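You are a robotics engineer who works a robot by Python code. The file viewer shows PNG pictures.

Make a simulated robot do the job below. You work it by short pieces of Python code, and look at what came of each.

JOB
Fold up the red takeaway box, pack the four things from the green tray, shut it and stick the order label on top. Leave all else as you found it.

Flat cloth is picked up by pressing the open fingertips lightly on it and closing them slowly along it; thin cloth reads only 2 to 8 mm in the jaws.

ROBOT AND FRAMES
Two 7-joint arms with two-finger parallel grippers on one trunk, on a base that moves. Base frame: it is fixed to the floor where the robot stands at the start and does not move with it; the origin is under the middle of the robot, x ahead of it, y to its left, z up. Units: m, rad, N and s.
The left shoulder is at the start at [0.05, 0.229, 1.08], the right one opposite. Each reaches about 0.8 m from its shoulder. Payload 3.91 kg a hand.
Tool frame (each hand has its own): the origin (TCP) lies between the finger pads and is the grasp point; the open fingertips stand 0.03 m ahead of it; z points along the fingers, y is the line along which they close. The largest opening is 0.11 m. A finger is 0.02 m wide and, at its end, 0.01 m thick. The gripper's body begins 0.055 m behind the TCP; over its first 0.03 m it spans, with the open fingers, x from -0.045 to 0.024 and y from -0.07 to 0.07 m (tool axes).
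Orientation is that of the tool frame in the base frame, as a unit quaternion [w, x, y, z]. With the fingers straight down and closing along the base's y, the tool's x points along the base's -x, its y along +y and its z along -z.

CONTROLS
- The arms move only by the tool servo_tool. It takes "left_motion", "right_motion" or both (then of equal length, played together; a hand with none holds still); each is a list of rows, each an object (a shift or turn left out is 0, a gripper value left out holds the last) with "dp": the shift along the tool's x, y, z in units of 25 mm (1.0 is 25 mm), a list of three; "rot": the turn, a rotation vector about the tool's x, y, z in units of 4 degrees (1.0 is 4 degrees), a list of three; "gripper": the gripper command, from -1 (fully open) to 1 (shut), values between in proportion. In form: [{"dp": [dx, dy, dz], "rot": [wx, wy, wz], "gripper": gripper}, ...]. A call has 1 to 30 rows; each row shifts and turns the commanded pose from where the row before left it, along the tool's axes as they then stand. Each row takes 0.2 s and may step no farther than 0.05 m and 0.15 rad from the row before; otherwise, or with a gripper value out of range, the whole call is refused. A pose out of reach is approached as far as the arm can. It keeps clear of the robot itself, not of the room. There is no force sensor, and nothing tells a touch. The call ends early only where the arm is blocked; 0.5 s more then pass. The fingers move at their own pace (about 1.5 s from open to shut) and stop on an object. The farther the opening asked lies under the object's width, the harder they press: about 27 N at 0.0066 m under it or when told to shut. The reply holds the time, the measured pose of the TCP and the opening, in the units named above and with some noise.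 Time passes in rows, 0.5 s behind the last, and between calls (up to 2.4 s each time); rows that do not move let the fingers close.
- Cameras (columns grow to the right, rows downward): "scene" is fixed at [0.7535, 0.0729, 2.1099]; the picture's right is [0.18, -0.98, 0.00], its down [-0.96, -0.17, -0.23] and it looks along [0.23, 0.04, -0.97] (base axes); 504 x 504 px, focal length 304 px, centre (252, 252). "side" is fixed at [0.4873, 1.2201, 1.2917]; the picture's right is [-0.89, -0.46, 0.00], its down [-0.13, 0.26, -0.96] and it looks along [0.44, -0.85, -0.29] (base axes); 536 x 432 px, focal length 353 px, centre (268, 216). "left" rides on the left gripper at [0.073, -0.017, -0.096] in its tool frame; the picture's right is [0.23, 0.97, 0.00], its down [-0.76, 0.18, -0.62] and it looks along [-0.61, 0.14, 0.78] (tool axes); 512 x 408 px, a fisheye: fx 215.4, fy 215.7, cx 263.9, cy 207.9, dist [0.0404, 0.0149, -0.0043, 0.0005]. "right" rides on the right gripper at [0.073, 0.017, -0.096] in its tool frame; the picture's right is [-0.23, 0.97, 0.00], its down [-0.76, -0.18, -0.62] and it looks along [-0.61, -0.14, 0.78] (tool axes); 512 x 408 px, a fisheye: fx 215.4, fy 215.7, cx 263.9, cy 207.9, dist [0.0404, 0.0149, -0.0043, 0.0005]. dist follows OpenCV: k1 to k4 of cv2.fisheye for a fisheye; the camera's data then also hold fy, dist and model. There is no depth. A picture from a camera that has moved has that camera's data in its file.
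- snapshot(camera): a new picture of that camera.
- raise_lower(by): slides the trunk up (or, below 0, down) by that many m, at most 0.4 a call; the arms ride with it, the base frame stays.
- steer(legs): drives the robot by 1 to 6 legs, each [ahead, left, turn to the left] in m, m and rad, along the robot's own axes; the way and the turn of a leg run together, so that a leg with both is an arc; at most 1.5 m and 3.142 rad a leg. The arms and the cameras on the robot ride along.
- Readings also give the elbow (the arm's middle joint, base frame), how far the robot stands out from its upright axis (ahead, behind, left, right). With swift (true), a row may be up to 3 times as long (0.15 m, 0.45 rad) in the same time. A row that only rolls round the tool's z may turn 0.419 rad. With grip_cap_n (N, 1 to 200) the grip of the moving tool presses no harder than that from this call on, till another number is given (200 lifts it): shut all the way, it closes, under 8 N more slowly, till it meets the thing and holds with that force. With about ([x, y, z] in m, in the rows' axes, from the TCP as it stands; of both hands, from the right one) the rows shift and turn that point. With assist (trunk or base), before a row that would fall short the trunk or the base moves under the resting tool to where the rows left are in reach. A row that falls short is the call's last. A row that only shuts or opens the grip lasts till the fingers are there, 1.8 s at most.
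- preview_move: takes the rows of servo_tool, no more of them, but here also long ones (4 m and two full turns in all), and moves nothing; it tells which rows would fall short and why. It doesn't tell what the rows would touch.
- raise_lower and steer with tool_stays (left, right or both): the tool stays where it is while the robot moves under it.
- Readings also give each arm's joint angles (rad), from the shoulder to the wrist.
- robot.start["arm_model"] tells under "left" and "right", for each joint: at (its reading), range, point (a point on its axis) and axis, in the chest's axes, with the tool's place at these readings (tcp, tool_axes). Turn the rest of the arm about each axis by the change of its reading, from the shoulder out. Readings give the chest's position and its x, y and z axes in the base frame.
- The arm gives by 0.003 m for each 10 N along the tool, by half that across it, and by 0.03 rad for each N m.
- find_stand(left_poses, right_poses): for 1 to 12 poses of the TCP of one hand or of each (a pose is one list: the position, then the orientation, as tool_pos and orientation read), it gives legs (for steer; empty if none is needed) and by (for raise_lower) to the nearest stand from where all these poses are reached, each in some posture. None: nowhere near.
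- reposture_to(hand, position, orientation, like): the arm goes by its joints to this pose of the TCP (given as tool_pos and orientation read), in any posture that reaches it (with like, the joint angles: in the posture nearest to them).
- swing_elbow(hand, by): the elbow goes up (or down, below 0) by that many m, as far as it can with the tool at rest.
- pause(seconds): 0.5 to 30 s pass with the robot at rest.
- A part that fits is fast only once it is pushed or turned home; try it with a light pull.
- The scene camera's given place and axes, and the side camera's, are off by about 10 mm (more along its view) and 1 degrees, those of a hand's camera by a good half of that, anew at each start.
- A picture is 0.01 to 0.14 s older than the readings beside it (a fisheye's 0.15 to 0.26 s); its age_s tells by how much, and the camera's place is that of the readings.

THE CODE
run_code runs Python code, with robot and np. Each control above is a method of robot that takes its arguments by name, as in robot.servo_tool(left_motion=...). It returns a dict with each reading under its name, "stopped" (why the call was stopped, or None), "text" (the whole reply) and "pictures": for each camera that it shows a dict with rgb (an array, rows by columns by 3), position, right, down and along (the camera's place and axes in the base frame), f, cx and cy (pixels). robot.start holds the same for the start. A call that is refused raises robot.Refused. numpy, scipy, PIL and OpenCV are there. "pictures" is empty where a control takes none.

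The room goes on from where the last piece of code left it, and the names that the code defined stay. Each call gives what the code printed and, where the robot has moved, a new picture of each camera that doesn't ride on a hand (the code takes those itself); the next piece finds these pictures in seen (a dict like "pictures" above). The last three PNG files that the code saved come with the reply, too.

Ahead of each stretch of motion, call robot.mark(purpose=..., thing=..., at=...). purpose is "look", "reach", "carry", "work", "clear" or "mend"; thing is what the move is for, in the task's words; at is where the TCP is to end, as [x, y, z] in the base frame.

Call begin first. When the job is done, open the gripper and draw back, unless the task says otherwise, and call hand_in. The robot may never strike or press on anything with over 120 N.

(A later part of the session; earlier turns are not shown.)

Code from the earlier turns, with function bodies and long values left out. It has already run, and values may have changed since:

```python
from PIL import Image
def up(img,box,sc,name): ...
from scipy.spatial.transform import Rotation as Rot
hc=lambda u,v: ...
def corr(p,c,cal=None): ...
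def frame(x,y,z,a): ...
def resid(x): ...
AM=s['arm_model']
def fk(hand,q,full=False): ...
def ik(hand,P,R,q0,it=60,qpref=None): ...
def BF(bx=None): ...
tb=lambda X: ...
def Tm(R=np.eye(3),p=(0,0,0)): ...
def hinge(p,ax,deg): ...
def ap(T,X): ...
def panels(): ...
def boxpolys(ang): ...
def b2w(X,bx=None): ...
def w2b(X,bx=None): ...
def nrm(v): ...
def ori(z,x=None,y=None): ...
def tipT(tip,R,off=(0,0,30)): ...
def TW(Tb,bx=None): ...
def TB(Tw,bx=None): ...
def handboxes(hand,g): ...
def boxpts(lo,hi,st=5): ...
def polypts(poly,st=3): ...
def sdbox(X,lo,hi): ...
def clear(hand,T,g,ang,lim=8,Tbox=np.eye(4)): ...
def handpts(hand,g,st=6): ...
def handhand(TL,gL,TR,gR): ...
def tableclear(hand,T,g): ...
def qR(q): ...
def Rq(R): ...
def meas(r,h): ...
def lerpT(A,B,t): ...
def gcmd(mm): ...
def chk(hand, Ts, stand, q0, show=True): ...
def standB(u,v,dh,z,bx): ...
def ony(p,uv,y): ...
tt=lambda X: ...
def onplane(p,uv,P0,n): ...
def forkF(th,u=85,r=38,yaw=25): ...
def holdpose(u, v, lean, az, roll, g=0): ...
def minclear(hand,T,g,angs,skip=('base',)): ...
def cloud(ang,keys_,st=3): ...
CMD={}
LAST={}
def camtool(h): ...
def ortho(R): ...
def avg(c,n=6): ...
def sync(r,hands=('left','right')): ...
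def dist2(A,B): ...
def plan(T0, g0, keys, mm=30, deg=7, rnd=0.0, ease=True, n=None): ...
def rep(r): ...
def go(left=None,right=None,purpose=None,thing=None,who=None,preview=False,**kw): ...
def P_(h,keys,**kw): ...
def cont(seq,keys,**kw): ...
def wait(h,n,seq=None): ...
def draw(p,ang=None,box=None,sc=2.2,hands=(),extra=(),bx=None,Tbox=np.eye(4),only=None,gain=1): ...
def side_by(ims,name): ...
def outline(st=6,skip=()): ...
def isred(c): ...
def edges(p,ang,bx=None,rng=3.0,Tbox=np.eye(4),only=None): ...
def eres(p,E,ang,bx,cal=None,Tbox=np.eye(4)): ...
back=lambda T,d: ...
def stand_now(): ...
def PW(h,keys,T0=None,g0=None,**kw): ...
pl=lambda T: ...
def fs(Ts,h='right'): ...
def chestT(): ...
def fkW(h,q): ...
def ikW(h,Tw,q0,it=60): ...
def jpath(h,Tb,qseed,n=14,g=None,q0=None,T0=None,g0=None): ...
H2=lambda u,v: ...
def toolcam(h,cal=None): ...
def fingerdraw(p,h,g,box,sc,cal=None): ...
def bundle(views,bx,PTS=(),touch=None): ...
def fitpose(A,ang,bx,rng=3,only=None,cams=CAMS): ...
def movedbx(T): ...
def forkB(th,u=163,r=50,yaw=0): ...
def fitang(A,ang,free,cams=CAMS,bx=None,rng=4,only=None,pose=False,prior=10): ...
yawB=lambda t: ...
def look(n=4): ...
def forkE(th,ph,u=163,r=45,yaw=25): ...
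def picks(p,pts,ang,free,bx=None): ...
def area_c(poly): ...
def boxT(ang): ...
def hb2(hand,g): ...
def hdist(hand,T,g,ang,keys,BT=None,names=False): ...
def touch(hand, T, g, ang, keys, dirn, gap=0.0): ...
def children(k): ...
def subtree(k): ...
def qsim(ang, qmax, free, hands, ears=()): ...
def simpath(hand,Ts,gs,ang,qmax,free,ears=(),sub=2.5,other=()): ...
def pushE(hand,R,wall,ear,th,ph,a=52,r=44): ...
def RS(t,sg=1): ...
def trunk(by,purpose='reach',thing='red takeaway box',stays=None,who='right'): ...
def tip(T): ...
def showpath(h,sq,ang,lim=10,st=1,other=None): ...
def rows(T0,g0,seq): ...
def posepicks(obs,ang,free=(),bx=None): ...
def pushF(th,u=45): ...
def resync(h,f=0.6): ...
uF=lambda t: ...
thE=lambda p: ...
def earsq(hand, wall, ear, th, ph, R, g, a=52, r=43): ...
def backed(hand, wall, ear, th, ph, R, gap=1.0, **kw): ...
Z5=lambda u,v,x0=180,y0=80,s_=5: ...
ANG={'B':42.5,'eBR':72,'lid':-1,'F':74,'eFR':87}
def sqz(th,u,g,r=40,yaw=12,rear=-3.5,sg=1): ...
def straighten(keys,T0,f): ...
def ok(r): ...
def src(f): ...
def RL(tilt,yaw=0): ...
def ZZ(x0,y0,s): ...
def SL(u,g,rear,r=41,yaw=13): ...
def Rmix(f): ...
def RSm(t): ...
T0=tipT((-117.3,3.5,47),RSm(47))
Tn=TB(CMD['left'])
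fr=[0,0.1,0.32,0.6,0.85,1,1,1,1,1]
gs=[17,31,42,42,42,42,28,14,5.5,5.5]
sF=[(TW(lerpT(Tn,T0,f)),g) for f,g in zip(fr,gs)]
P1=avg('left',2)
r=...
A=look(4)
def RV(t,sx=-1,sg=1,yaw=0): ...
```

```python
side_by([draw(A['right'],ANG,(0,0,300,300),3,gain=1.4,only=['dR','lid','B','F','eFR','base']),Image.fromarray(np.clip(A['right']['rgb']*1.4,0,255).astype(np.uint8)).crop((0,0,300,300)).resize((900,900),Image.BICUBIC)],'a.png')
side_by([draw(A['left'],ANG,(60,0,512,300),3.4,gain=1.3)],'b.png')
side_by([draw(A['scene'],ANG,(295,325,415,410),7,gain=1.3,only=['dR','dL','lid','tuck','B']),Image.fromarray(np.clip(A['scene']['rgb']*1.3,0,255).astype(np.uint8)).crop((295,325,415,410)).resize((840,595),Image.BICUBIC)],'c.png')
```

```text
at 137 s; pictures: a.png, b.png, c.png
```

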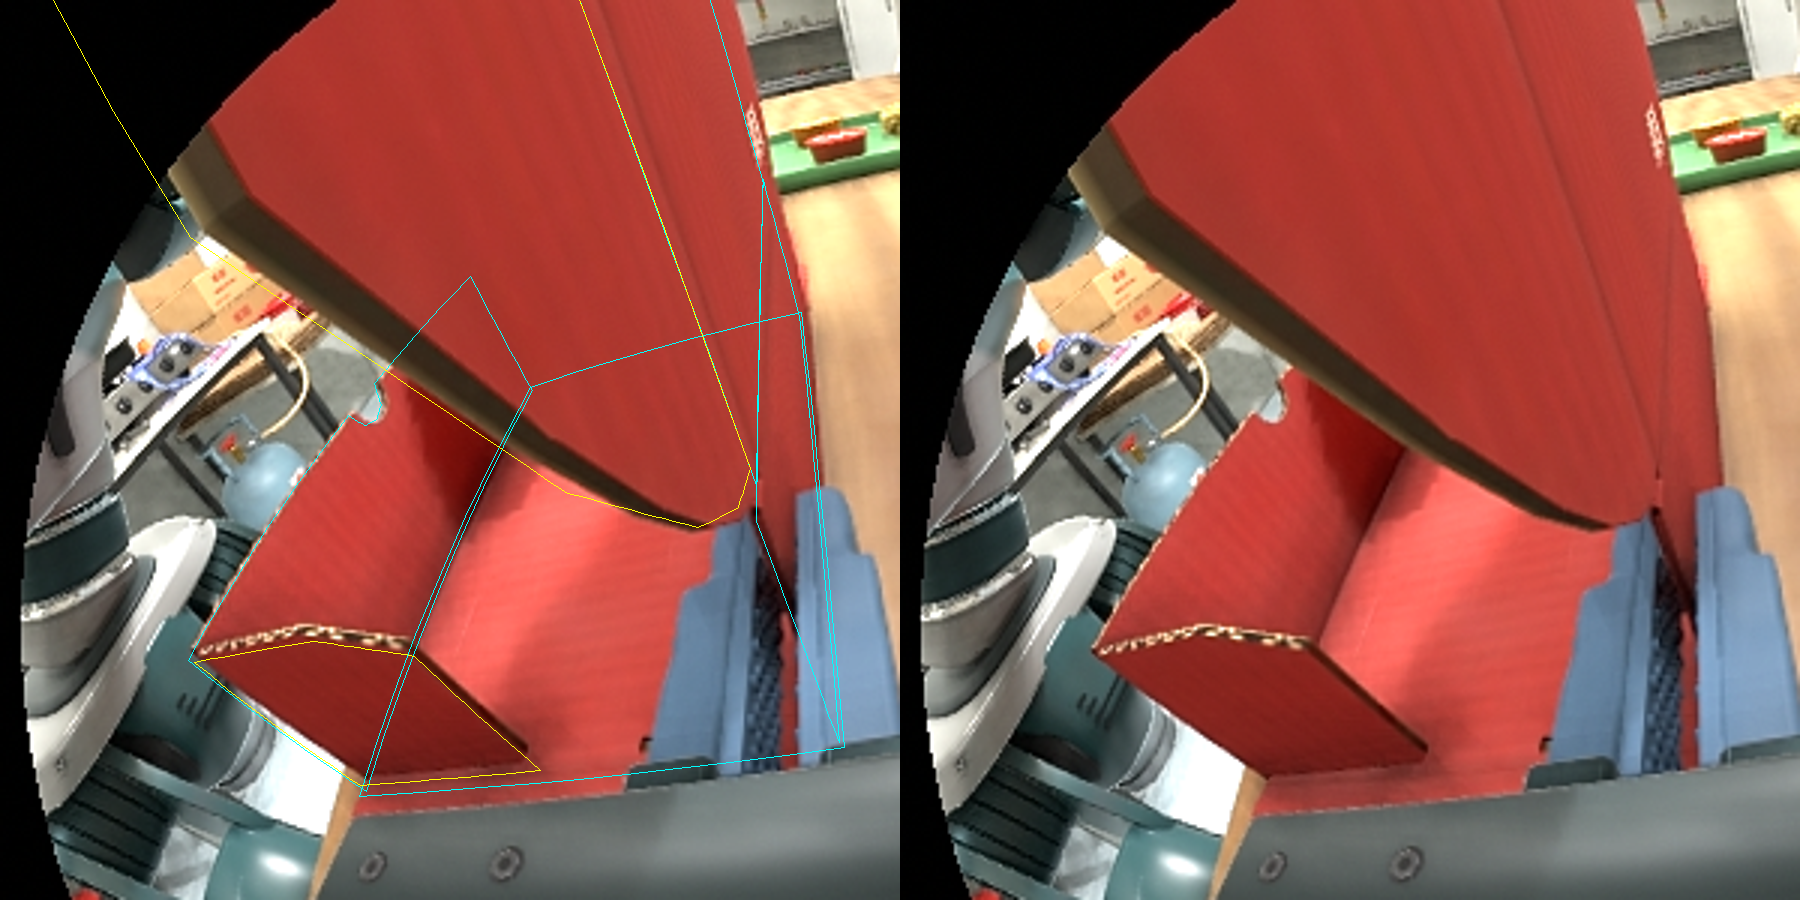

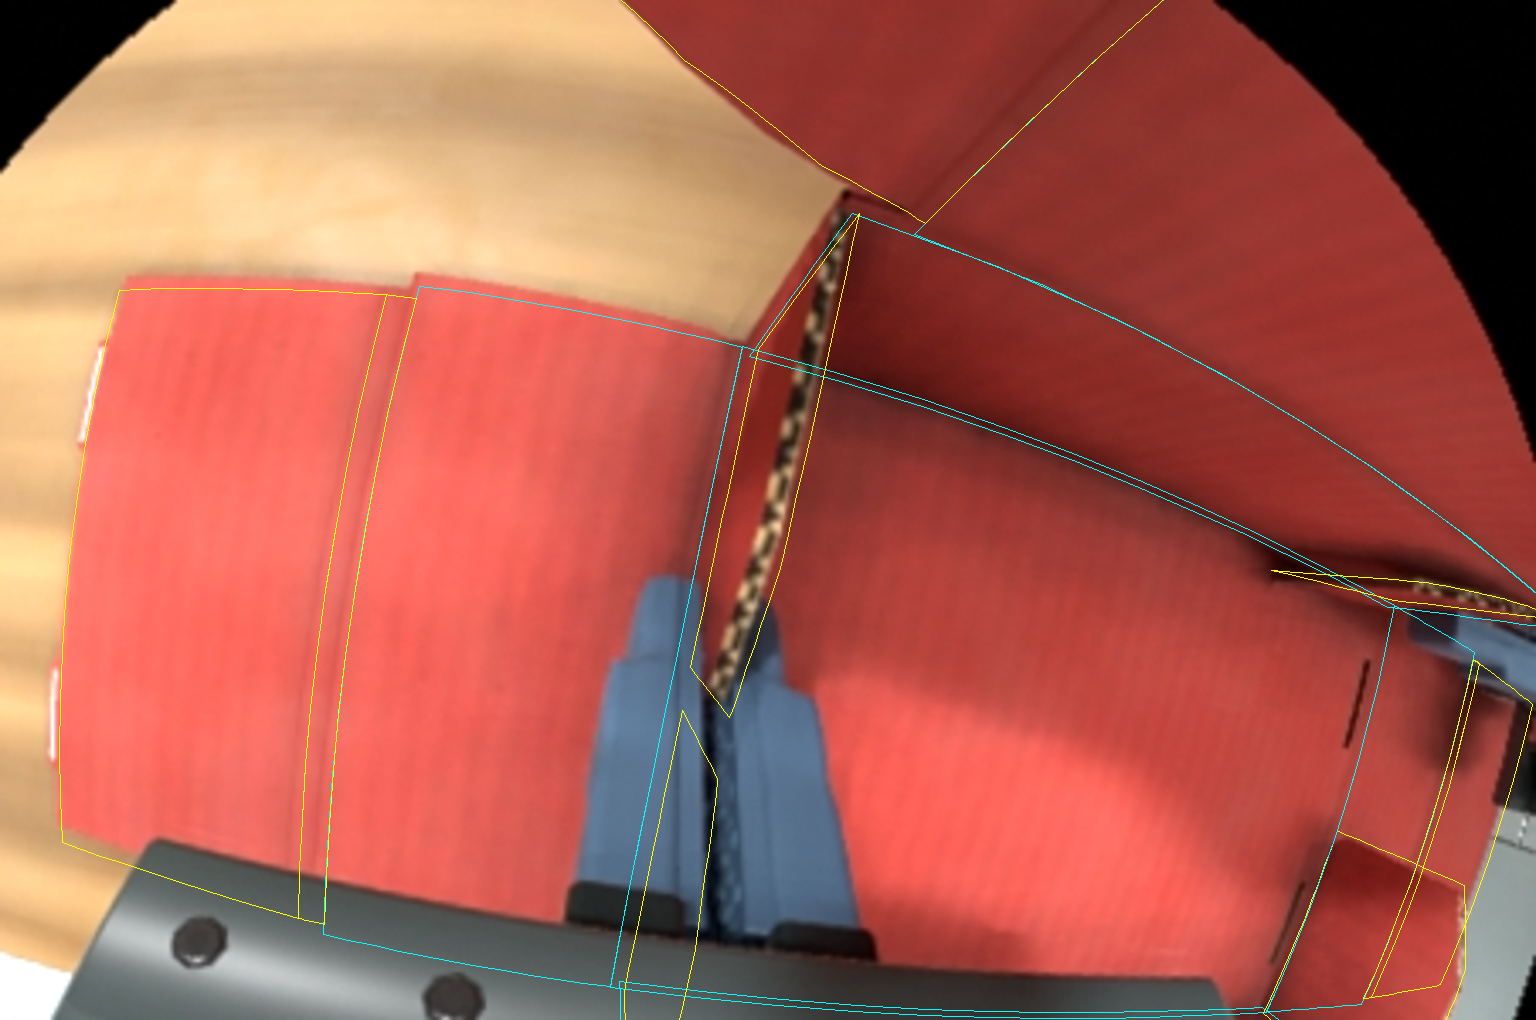

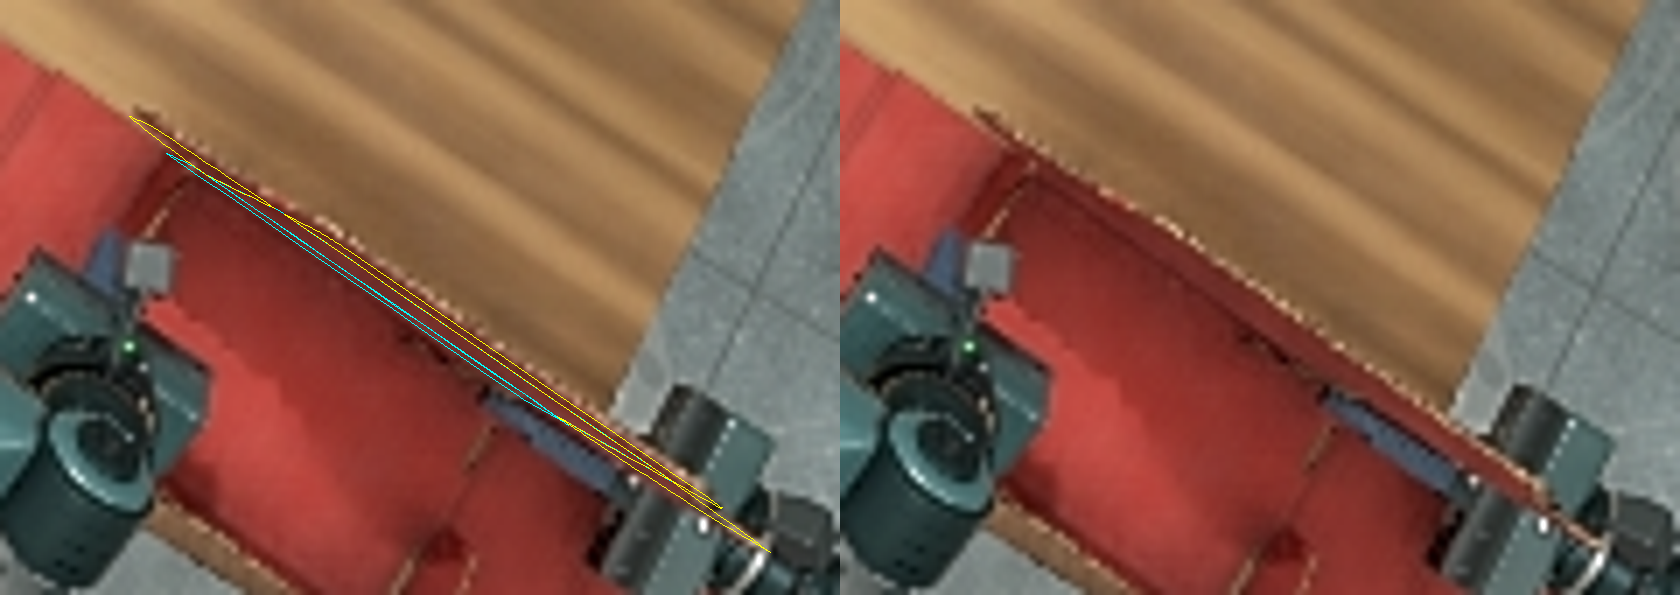

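```python
ANG.update(B=90,F=89.5,lid=0)
_,b6=fitang(A,ANG,[],pose=True,only=['oL','iL','sL','oR','iR','sR'],rng=3,cams=['scene','side','left'])
V0=-30
def forkU(U,t,g,sg=1,v=None,sx=1):   # by the outer tip corner of the upper finger
    R=RV(t,sx,sg); up_=np.array([-sg*np.sin(np.radians(t)),0,np.cos(np.radians(t))])
    return tipT(np.array([sg*U[0],V0 if v is None else v,U[1]])-up_*(g/2+10),R)
def forkL(Lp,t,g,sg=1,v=None,sx=1):  # by the pad-side tip corner of the lower finger
    R=RV(t,sx,sg); up_=np.array([-sg*np.sin(np.radians(t)),0,np.cos(np.radians(t))])
    return tipT(np.array([sg*Lp[0],V0 if v is None else v,Lp[1]])+up_*(g/2),R)
LK=[(forkU((251,-11),0,20),20),(forkU((247,34),0,34),34),(forkU((232,66),0,48),48),(forkU((209,90),0,57),57),(forkU((185,104),0,58),58),
    (forkL((155,42),0,58),58),(forkL((136,48),2,58),58),(forkL((123,52),10,60),60)]
RK=[(forkL((122.3,54),30,66),66),(forkL((122.3,52),45,70),70),(forkL((122.3,46),60,68),68),(forkL((122.3,38),72,58),58),(forkL((122.3,30),82,40),40),(forkL((122.3,25),88,22),22),(forkL((122.3,24),90,10),10)]
sim=plan(TW(LK[0][0]),20,[(TW(T),g) for T,g in LK[1:]+RK],mm=20,deg=7,rnd=0.6)
a0=dict(ANG,eBR=90,eFR=90)
out,_,_=simpath('right',[TB(T) for T,g in sim],[g for T,g in sim],a0,{},['oR','sR','iR'],ears=('eFR','eBR'))
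for (T,g),o in zip(sim,out):
    Tb=TB(T); c=clear('right',Tb,g,dict(a0,**o),12)
    print(np.round(tip(Tb)),round(g),o,c,'tab',tableclear('right',Tb,g),'hh',handhand(TB(CMD['left']),3,Tb,g))
```

```text
fit [74, 81, 46] rms 1.02 {'B': 90, 'eBR': 172, 'lid': 0, 'F': 89.5, 'eFR': 89.5, 'eFL': 90, 'eBL': 90} shift [-0.1 -0.3  0. ] turn -0.9
[250. -30. -22.] 23 {'oR': 0, 'sR': 1, 'iR': 1} {'iR': 'f-:2'} tab 76.7 hh 311
[248. -30.  -6.] 29 {'oR': 0, 'sR': 1, 'iR': 1} {'iR': 'f-:6'} tab 75.0 hh 304
[243. -30.  13.] 37 {'oR': 0, 'sR': 1, 'iR': 1} {'iR': 'f+:7'} tab 69.7 hh 295
[233. -30.  29.] 47 {'oR': 3, 'sR': 3, 'iR': 2} {'iR': 'f+:3'} tab 59.3 hh 283
[219. -30.  43.] 53 {'oR': 9, 'sR': 4, 'iR': 3} {'iR': 'f+:2'} tab 46.2 hh 268
[203. -30.  55.] 57 {'oR': 18, 'sR': 3, 'iR': 2} {'sR': 'f+:7', 'iR': 'f+:2'} tab 34.5 hh 252
[186. -30.  64.] 58 {'oR': 29, 'sR': 2, 'iR': 1} {'oR': 'f+:2', 'sR': 'f+:2', 'iR': 'f+:4'} tab 28.9 hh 235
[167. -30.  69.] 58 {'oR': 41, 'sR': -2, 'iR': -1} {'oR': 'f+:1', 'sR': 'f+:8', 'iR': 'c-:1'} tab 31.2 hh 216
[148. -30.  73.] 58 {'oR': 55, 'sR': -11, 'iR': -10} {'oR': 'f+:-1', 'iR': 'c-:-1'} tab 30.2 hh 196
[130. -30.  78.] 59 {'oR': 62, 'sR': -2, 'iR': -1} {'oR': 'f+:-5', 'iR': 'F-:-7'} tab 36.6 hh 177
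[118. -30.  81.] 60 {'oR': 67, 'sR': 0, 'iR': 0} {'eFR': 'f+:7', 'oR': 'f+:-4', 'sR': 'f+:10', 'iR': 'F-:-4'} tab 42.5 hh 160
[113. -30.  82.] 62 {'oR': 73, 'sR': -1, 'iR': 0} {'eFR': 'f+:5', 'oR': 'f+:-5', 'sR': 'f+:10', 'iR': 'F-:-4'} tab 44.1 hh 149
[109. -30.  82.] 64 {'oR': 70, 'sR': 1, 'iR': 1} {'eFR': 'f+:5', 'oR': 'f+:-5', 'sR': 'f+:4', 'iR': 'c-:2'} tab 45.4 hh 140
[105. -30.  82.] 66 {'oR': 73, 'sR': 2, 'iR': 2} {'eFR': 'f+:5', 'oR': 'f+:-5', 'sR': 'f+:4', 'iR': 'body:5'} tab 46.3 hh 131
[101. -30.  79.] 68 {'oR': 83, 'sR': 0, 'iR': 0} {'eFR': 'f+:5', 'oR': 'f+:-2', 'sR': 'f+:11', 'iR': 'c-:2'} tab 46.1 hh 123
[ 98. -30.  76.] 70 {'oR': 88, 'sR': 1, 'iR': 1} {'eFR': 'f+:5', 'oR': 'f+:2', 'iR': 'c-:-0'} tab 45.6 hh 115
[ 95. -30.  70.] 69 {'oR': 88, 'sR': 2, 'iR': 2} {'eFR': 'f+:5', 'oR': 'f+:2', 'iR': 'c-:4'} tab 44.1 hh 109
[ 93. -30.  63.] 68 {'oR': 88, 'sR': 6, 'iR': 5} {'eFR': 'f+:6', 'oR': 'f+:2', 'iR': 'body:2'} tab 42.1 hh 105
[ 94. -30.  55.] 63 {'oR': 87, 'sR': 11, 'iR': 12} {'eFR': 'f+:6', 'oR': 'f+:2', 'sR': 'F+:11', 'iR': 'c-:-0'} tab 39.4 hh 106
[ 96. -30.  45.] 56 {'oR': 90, 'sR': 20, 'iR': 21} {'eFR': 'f+:6', 'oR': 'f+:4', 'iR': 'F-:-4'} tab 35.7 hh 105
[101. -30.  36.] 44 {'oR': 88, 'sR': 33, 'iR': 20} {'eFR': 'f+:6', 'oR': 'f+:2', 'sR': 'F+:7', 'iR': 'F-:-4'} tab 31.7 hh 98
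[108. -30.  28.] 29 {'oR': 89, 'sR': 29, 'iR': 30} {'eFR': 'f+:5', 'oR': 'f+:3', 'sR': 'F+:5', 'iR': 'F-:-5'} tab 27.9 hh 96
[114. -30.  25.] 16 {'oR': 89, 'sR': 27, 'iR': 37} {'eFR': 'f+:5', 'oR': 'f+:3', 'sR': 'F+:3', 'iR': 'F-:-7'} tab 25.9 hh 97
[117. -30.  24.] 10 {'oR': 91, 'sR': 23, 'iR': 43} {'eFR': 'F-:5', 'oR': 'f+:4', 'sR': 'F-:3', 'iR': 'F-:-7'} tab 25.5 hh 99
at 137 s; pictures: none, as the robot has not moved
```

```python
sim=[(TW(LK[0][0]),20)]+plan(TW(LK[0][0]),20,[(TW(T),g) for T,g in LK[1:]+RK],mm=20,deg=7,rnd=0.6)
out,_,_=simpath('right',[TB(T) for T,g in sim],[g for T,g in sim],a0,{},['oR','sR','iR'],ears=('eFR','eBR'),sub=1.5)
for (T,g),o in zip(sim,out):
    Tb=TB(T); c=clear('right',Tb,g,dict(a0,**o),12)
    print(np.round(tip(Tb)),round(g),o,c,'tab',tableclear('right',Tb,g))
```

```text
[251. -30. -31.] 20 {'oR': 0, 'sR': 0, 'iR': 0} {'iR': 'F-:7'} tab 77.7
[250. -30. -22.] 23 {'oR': 0, 'sR': 1, 'iR': 1} {'iR': 'f-:2'} tab 76.7
[248. -30.  -6.] 29 {'oR': 0, 'sR': 1, 'iR': 1} {'iR': 'f-:6'} tab 75.0
[243. -30.  13.] 37 {'oR': 0, 'sR': 1, 'iR': 1} {'iR': 'f+:7'} tab 69.7
[233. -30.  29.] 47 {'oR': 3, 'sR': 3, 'iR': 2} {'iR': 'f+:3'} tab 59.3
[219. -30.  43.] 53 {'oR': 9, 'sR': 3, 'iR': 3} {'iR': 'f+:2'} tab 46.2
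[203. -30.  55.] 57 {'oR': 18, 'sR': 3, 'iR': 2} {'sR': 'f+:7', 'iR': 'f+:2'} tab 34.5
[186. -30.  64.] 58 {'oR': 29, 'sR': 2, 'iR': 1} {'oR': 'f+:2', 'sR': 'f+:2', 'iR': 'f+:4'} tab 28.9
[167. -30.  69.] 58 {'oR': 41, 'sR': -2, 'iR': -1} {'oR': 'f+:1', 'sR': 'f+:8', 'iR': 'c-:1'} tab 31.2
[148. -30.  73.] 58 {'oR': 55, 'sR': -11, 'iR': -10} {'oR': 'f+:-1', 'iR': 'c-:-1'} tab 30.2
[130. -30.  78.] 59 {'oR': 77, 'sR': 16, 'iR': 13} {'oR': 'f+:2', 'iR': 'f-:2'} tab 36.6
[118. -30.  81.] 60 {'oR': 87, 'sR': 13, 'iR': 11} {'eFR': 'f+:7', 'oR': 'f+:2', 'iR': 'f-:3'} tab 42.5
[113. -30.  82.] 62 {'oR': 89, 'sR': 16, 'iR': 13} {'eFR': 'f+:5', 'oR': 'f+:2', 'iR': 'f-:2'} tab 44.1
[109. -30.  82.] 64 {'oR': 90, 'sR': 20, 'iR': 17} {'eFR': 'f+:5', 'oR': 'f+:3', 'iR': 'f-:3'} tab 45.4
[105. -30.  82.] 66 {'oR': 89, 'sR': 25, 'iR': 22} {'eFR': 'f+:5', 'oR': 'f+:2', 'iR': 'f-:2'} tab 46.3
[101. -30.  79.] 68 {'oR': 89, 'sR': 30, 'iR': 26} {'eFR': 'f+:5', 'oR': 'f+:2', 'iR': 'f-:2'} tab 46.1
[ 98. -30.  76.] 70 {'oR': 88, 'sR': 36, 'iR': 31} {'eFR': 'f+:5', 'oR': 'f+:2', 'iR': 'f-:2'} tab 45.6
[ 95. -30.  70.] 69 {'oR': 89, 'sR': 40, 'iR': 37} {'eFR': 'f+:5', 'oR': 'f+:3', 'iR': 'f-:3'} tab 44.1
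[ 93. -30.  63.] 68 {'oR': 88, 'sR': 47, 'iR': 41} {'eFR': 'f+:6', 'oR': 'f+:2', 'iR': 'f-:1'} tab 42.1
[ 94. -30.  55.] 63 {'oR': 88, 'sR': 54, 'iR': 47} {'eFR': 'f+:6', 'oR': 'f+:2', 'sR': 'f+:12', 'iR': 'f-:1'} tab 39.4
[ 96. -30.  45.] 56 {'oR': 88, 'sR': 62, 'iR': 54} {'eFR': 'f+:6', 'oR': 'f+:2', 'sR': 'F+:10', 'iR': 'f-:2'} tab 35.7
[101. -30.  36.] 44 {'oR': 86, 'sR': 66, 'iR': 69} {'eFR': 'f+:6', 'oR': 'f+:1', 'sR': 'F+:4', 'iR': 'f-:1'} tab 31.7
[108. -30.  28.] 29 {'oR': 88, 'sR': 76, 'iR': 78} {'eFR': 'f+:5', 'oR': 'f+:2', 'sR': 'F+:3', 'iR': 'f-:1'} tab 27.9
[114. -30.  25.] 16 {'oR': 89, 'sR': 86, 'iR': 86} {'eFR': 'f+:5', 'oR': 'f+:3', 'sR': 'F+:1', 'iR': 'f-:3'} tab 25.9
[117. -30.  24.] 10 {'oR': 89, 'sR': 91, 'iR': 89} {'eFR': 'F-:5', 'oR': 'F+:2', 'sR': 'F+:1', 'iR': 'f-:3'} tab 25.5
at 137 s; pictures: none, as the robot has not moved
```

```python
BX=b6
print(np.round(tip(TB(CMD['right'])),1))
def SR(u,g,rear,r=40,yaw=12): return sqz(90,u,g,r,yaw,rear,1)
Ra=SR(130,46,-7)[:3,:3]; Rb=RV(0,1)
mix=lambda f: lerpT(Tm(Ra),Tm(Rb),f)[:3,:3]
KR=[(SR(89,24,-5),24,0.5),(SR(92,40,-6),40,0.45),(SR(104,46,-7),46,0.4),(SR(130,46,-8),46,0.6),(tipT((200,50,50),mix(0.22)),30)]
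T0=CMD['right']@Tm(p=(0,0,0))
sR_=[(T0,14.)]+plan(T0,14,[(TW(k[0]),)+k[1:] for k in KR],mm=30,deg=7.5,rnd=0.6)
showpath('right',sR_,dict(ANG,eBR=102),lim=12)
KT=[(tipT((288,5,35),mix(0.72)),20),(tipT((296,-22,-22),mix(0.97)),20),(forkU((272,-15),0,20),20),(forkU((252,-8),0,20),20)]
sT=plan(sR_[-1][0],30,[(TW(k[0]),)+k[1:] for k in KT+LK[1:]],mm=25,deg=7.5,rnd=0.6)
showpath('right',sT[:16],dict(ANG,eBR=102),lim=22)
r=go(right=sR_+sT,preview=True)
if ok(r):
    r=go(left=wait('left',len(sR_)),right=sR_,purpose='clear',thing='red takeaway box',grip_cap_n=200)
    ANG.update(eBR=102)
    A=look(4)
    side_by([draw(A['scene'],ANG,(230,290,440,460),4),draw(A['side'],ANG,(340,160,490,280),6)],'a.png')
    side_by([draw(A['left'],ANG,None,1.8),draw(A['right'],ANG,None,1.8)],'b.png')
```

```text
[85.  73.9 38.7]
[85. 74. 39.] 14 {'B': 'f+:5', 'eBR': 'F-:-3', 'dR': 'cam:7'} tab 26.2 
[86. 72. 39.] 17 {'B': 'f+:5', 'eBR': 'f-:-2', 'dR': 'cam:8'} tab 26.9 
[89. 69. 39.] 23 {'B': 'f+:5', 'eBR': 'f-:-4', 'dR': 'cam:10'} tab 28.1 
[90. 66. 39.] 30 {'B': 'f+:5', 'eBR': 'f-:-4', 'dR': 'cam:11'} tab 29.1 
[92. 63. 39.] 36 {'B': 'f+:6', 'eBR': 'f-:-4'} tab 30.1 
[97. 61. 39.] 42 {'B': 'f+:6', 'eBR': 'f-:-4'} tab 30.4 
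[110.  60.  39.] 46 {'B': 'f+:7', 'eBR': 'f-:-0'} tab 30.4 
[126.  60.  39.] 46 {'B': 'f+:10', 'eBR': 'f+:9'} tab 30.4 
[148.  58.  42.] 42 {} tab 30.6 
[171.  54.  45.] 37 {} tab 32.5 
[190.  51.  48.] 32 {} tab 42.3 
[200.  50.  50.] 30 {} tab 49.3 
[206.  47.  49.] 29 {} tab 52.6 
[219.  40.  47.] 28 {} tab 60.2 
[233.  33.  44.] 26 {} tab 70.9 
[247.  26.  42.] 25 {'iR': 'F+:18'} tab 82.6 
[261.  18.  40.] 23 {'iR': 'f+:17'} tab 94.9 
[276.  11.  37.] 21 {'iR': 'f+:15'} tab 107.6 
[287.   4.  31.] 20 {'iR': 'f+:18'} tab 117.1 
[291.  -5.  14.] 20 {'iR': 'f+:18'} tab 119.2 
[293. -14.  -4.] 20 {'iR': 'f-:21'} tab 120.3 
[292. -22. -21.] 20 {'iR': 'f-:19'} tab 117.6 
[274. -28. -31.] 20 {'iR': 'f-:11'} tab 100.1 
[255. -30. -25.] 20 {'iR': 'f-:5'} tab 81.1 
[248. -30.  -4.] 30 {'iR': 'f-:11'} tab 74.1 
[240. -30.  19.] 41 {'iR': 'F+:2'} tab 65.7 
[225. -30.  38.] 51 {'iR': 'F+:-4'} tab 50.8 
[206. -30.  53.] 57 {'oR': 'f+:19', 'sR': 'f+:15', 'iR': 'c+:4'} tab 35.3 
33 rows; every row is in reach
t=144.7 stopped: None chest [0.1956, -0.0886, 1.0677]
left tcpB [-118.4   -0.6   45.8] err [-1.2  1.  -0.2] 0.5deg open 2.7 [ 1.32  0.56 -1.51  2.14 -2.29  1.61  1.53]
right tcpB [229.5  50.9  53.3] err [-0.1  0.  -1.7] 0.1deg open 30.1 [ 0.47  0.85 -0.36  1.31 -0.83  1.53 -1.18]
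at 145 s; pictures: scene, side, a.png, b.png
```

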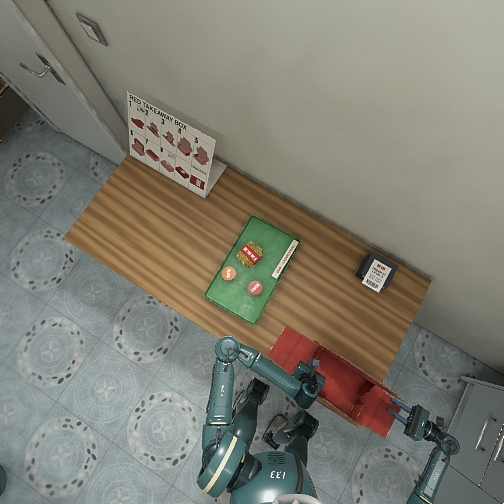

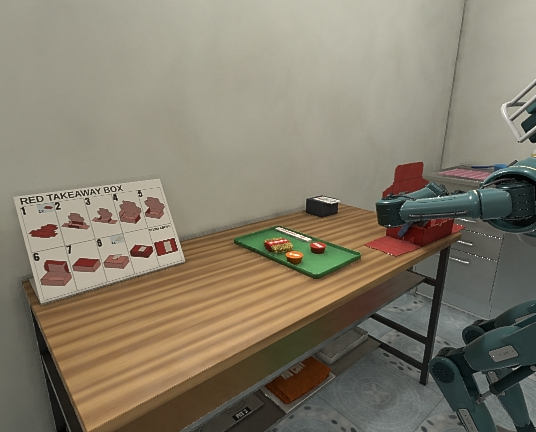

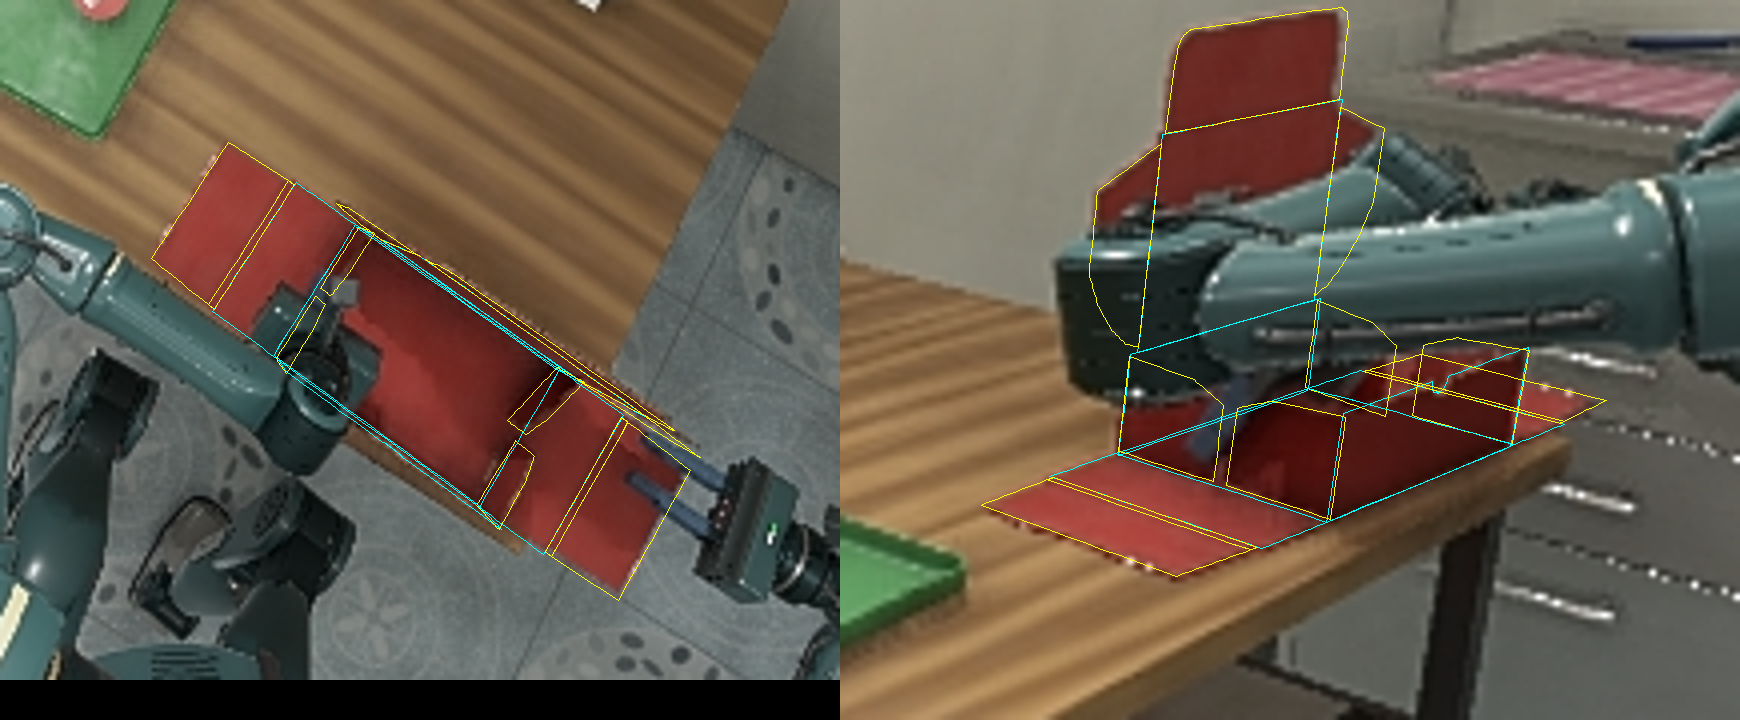

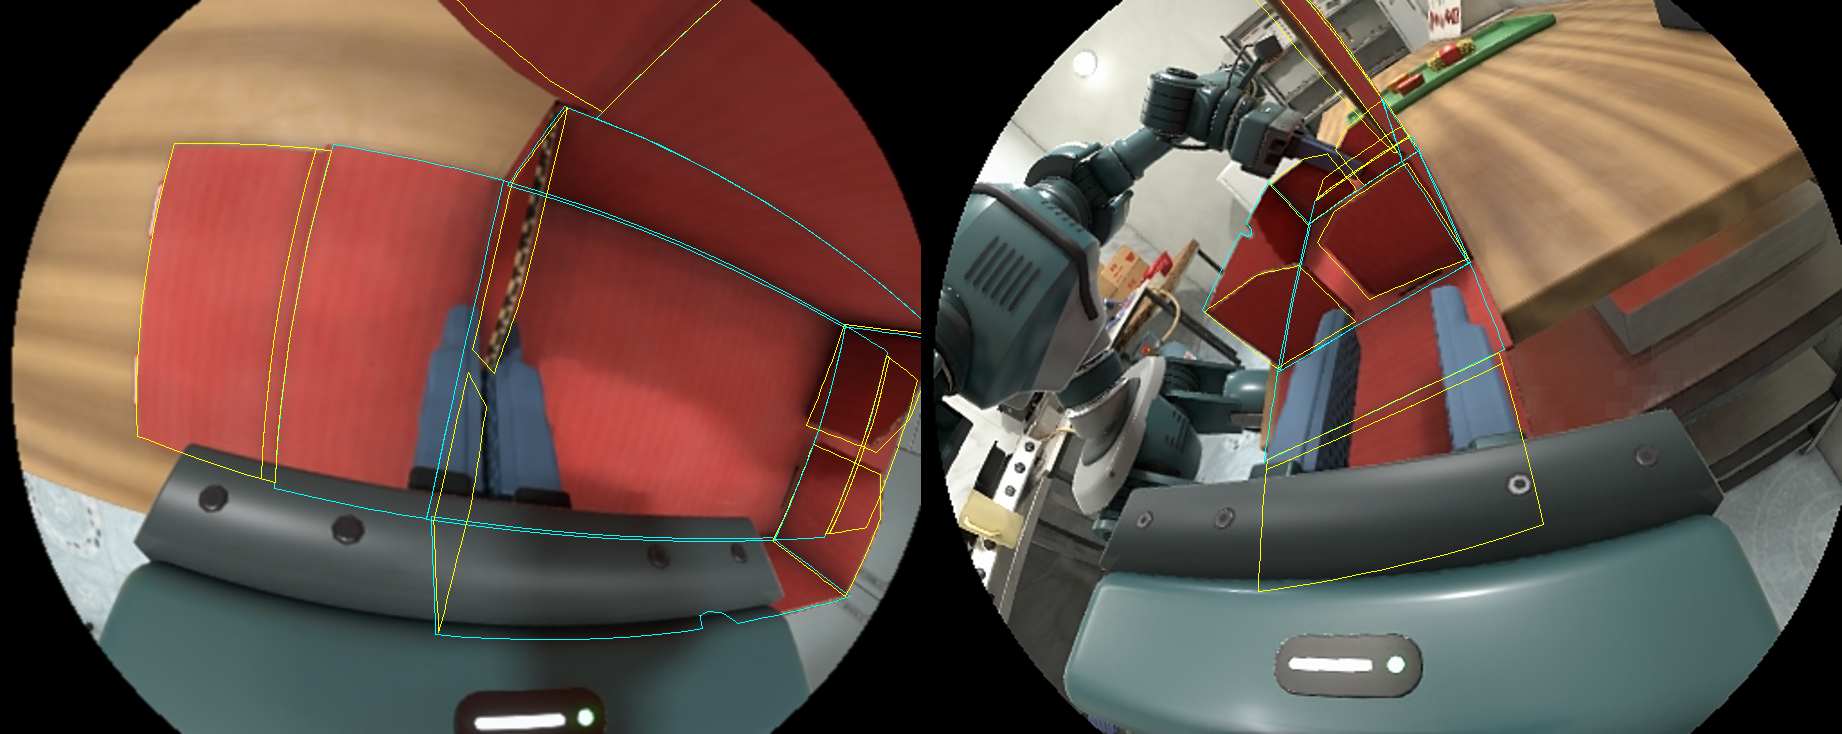

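```python
up(A['right']['rgb'],(130,0,350,220),5,'a.png')
_,b7=fitang(A,ANG,[],pose=True,only=['oL','iL','sL','oR','iR','sR'],rng=3)
side_by([draw(A['right'],ANG,(130,0,350,220),5,bx=b7,gain=1.3,only=['base','F','B','eFR','eBR','oR','dR','lid'])],'b.png')
```

```text
fit [74, 75, 45, 34] rms 1.08 {'B': 90, 'eBR': 102, 'lid': 0, 'F': 89.5, 'eFR': 89.5, 'eFL': 90, 'eBL': 90} shift [0.6 1.9 0. ] turn 0.7
at 145 s; pictures: a.png, b.png
```

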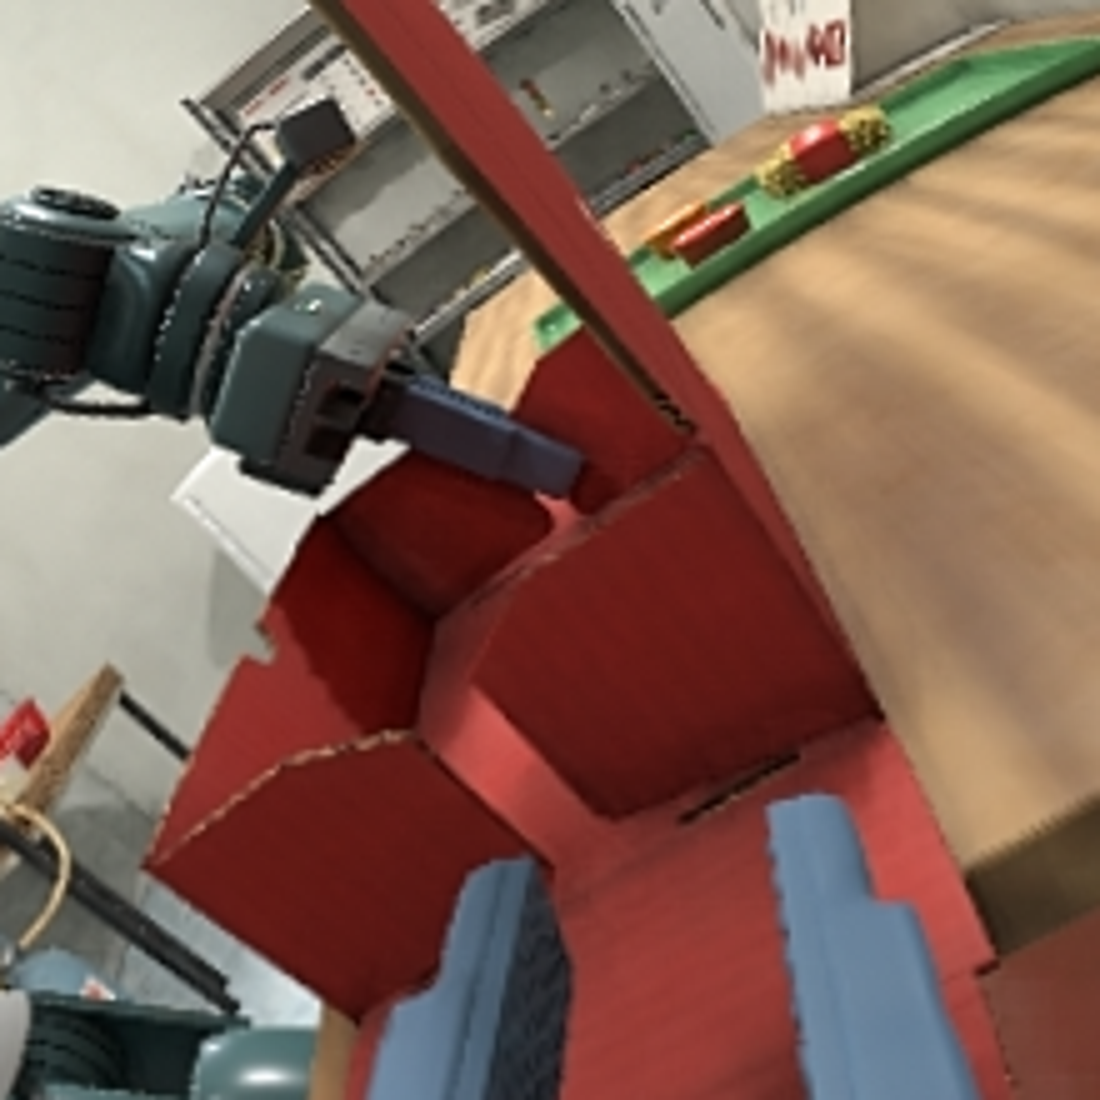

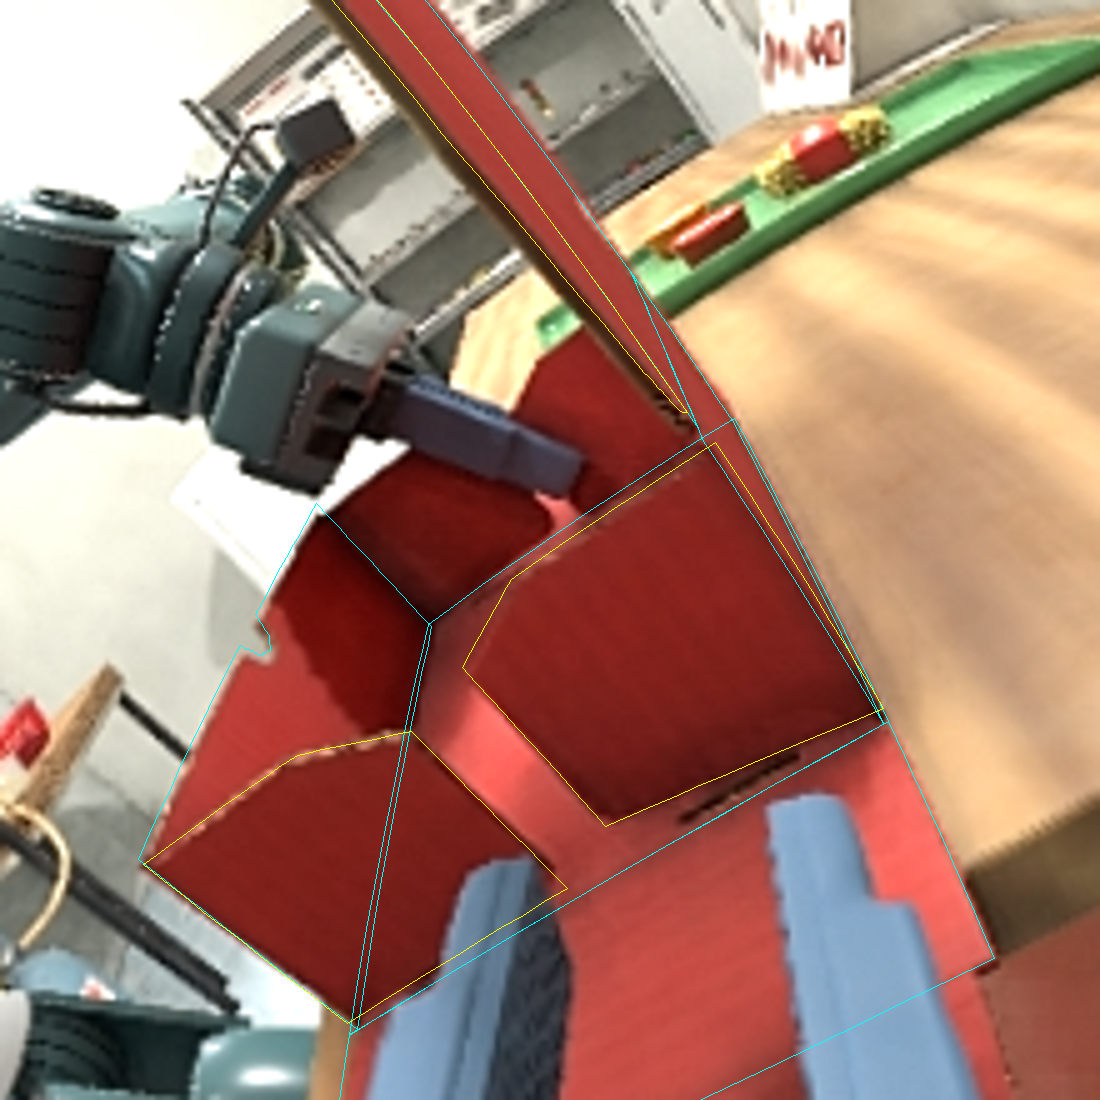

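```python
BX=b7; ANG.update(B=90.8,eBR=101)
KT=[(tipT((288,5,35),mix(0.72)),20),(tipT((297,-22,-22),mix(0.97)),20),(forkU((272,-16),0,20),20),(forkU((251,-9),0,20),20,0.8)]
LK=[(forkU((251,-11),0,20),20),(forkU((246,34),0,34),34),(forkU((231,66),0,48),48),(forkU((208,90),0,57),57),(forkU((184,104),0,58),58),
    (forkL((155,42),0,58),58),(forkL((136,48),2,58),58),(forkL((123.5,52),10,60),60)]
RK=[(forkL((122.5,54),30,66),66),(forkL((122.3,52),45,70),70),(forkL((122.3,46),60,68),68),(forkL((122.3,38),72,58),58),(forkL((122.3,30),82,40),40),(forkL((122.3,25),88,22),22),(forkL((122.3,24),90,10),10)]
sT=P_('right',KT+LK[1:]+RK[:1],mm=22,deg=7,rnd=0.6)
showpath('right',sT[:16],ANG,lim=22)
r=go(right=sT,preview=True)
if ok(r):
    r=go(right=sT,purpose='work',thing='red takeaway box',grip_cap_n=200)
    ANG.update(oR=89,sR=25,iR=22)
    A=look(4)
    side_by([draw(A['scene'],ANG,(230,290,440,460),4),draw(A['side'],ANG,(340,160,490,280),6)],'a.png')
    side_by([draw(A['left'],ANG,None,1.8),draw(A['right'],ANG,None,1.8)],'b.png')
```

```text
[206.  43.  49.] 29 {} tab 52.4 
[217.  37.  47.] 28 {} tab 59.7 
[231.  31.  45.] 26 {} tab 69.8 
[244.  25.  42.] 25 {'iR': 'F+:19'} tab 80.9 
[258.  19.  40.] 23 {'iR': 'f+:17'} tab 92.5 
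[271.  12.  38.] 22 {'iR': 'f+:15'} tab 104.6 
[284.   6.  34.] 20 {'iR': 'f+:17'} tab 115.9 
[290.  -1.  22.] 20 {'iR': 'f+:18'} tab 120.2 
[293. -10.   4.] 20 {'iR': 'f+:20'} tab 121.7 
[295. -18. -13.] 20 {} tab 123.1 
[288. -25. -27.] 20 {'iR': 'f-:16'} tab 115.1 
[270. -29. -33.] 20 {'iR': 'f-:13'} tab 97.5 
[255. -30. -28.] 20 {'iR': 'f-:8'} tab 82.2 
[248. -30. -11.] 27 {'iR': 'f-:3'} tab 75.7 
[243. -30.  10.] 36 {'iR': 'f+:8'} tab 70.4 
[232. -30.  28.] 46 {'iR': 'F+:-5'} tab 59.5 
26 rows; every row is in reach
t=150.2 stopped: None chest [0.1955, -0.0888, 1.0677]
left tcpB [-119.    -0.8   45.8] err [-1.1  1.1 -0.2] 0.2deg open 2.7 [ 1.32  0.56 -1.51  2.14 -2.29  1.61  1.53]
right tcpB [132.6 -29.6  96.9] err [ 0.7  0.4 -0.7] 0.7deg open 65.9 [ 0.62  1.18 -0.69  2.   -1.    1.04  0.48]
at 150 s; pictures: scene, side, a.png, b.png
```

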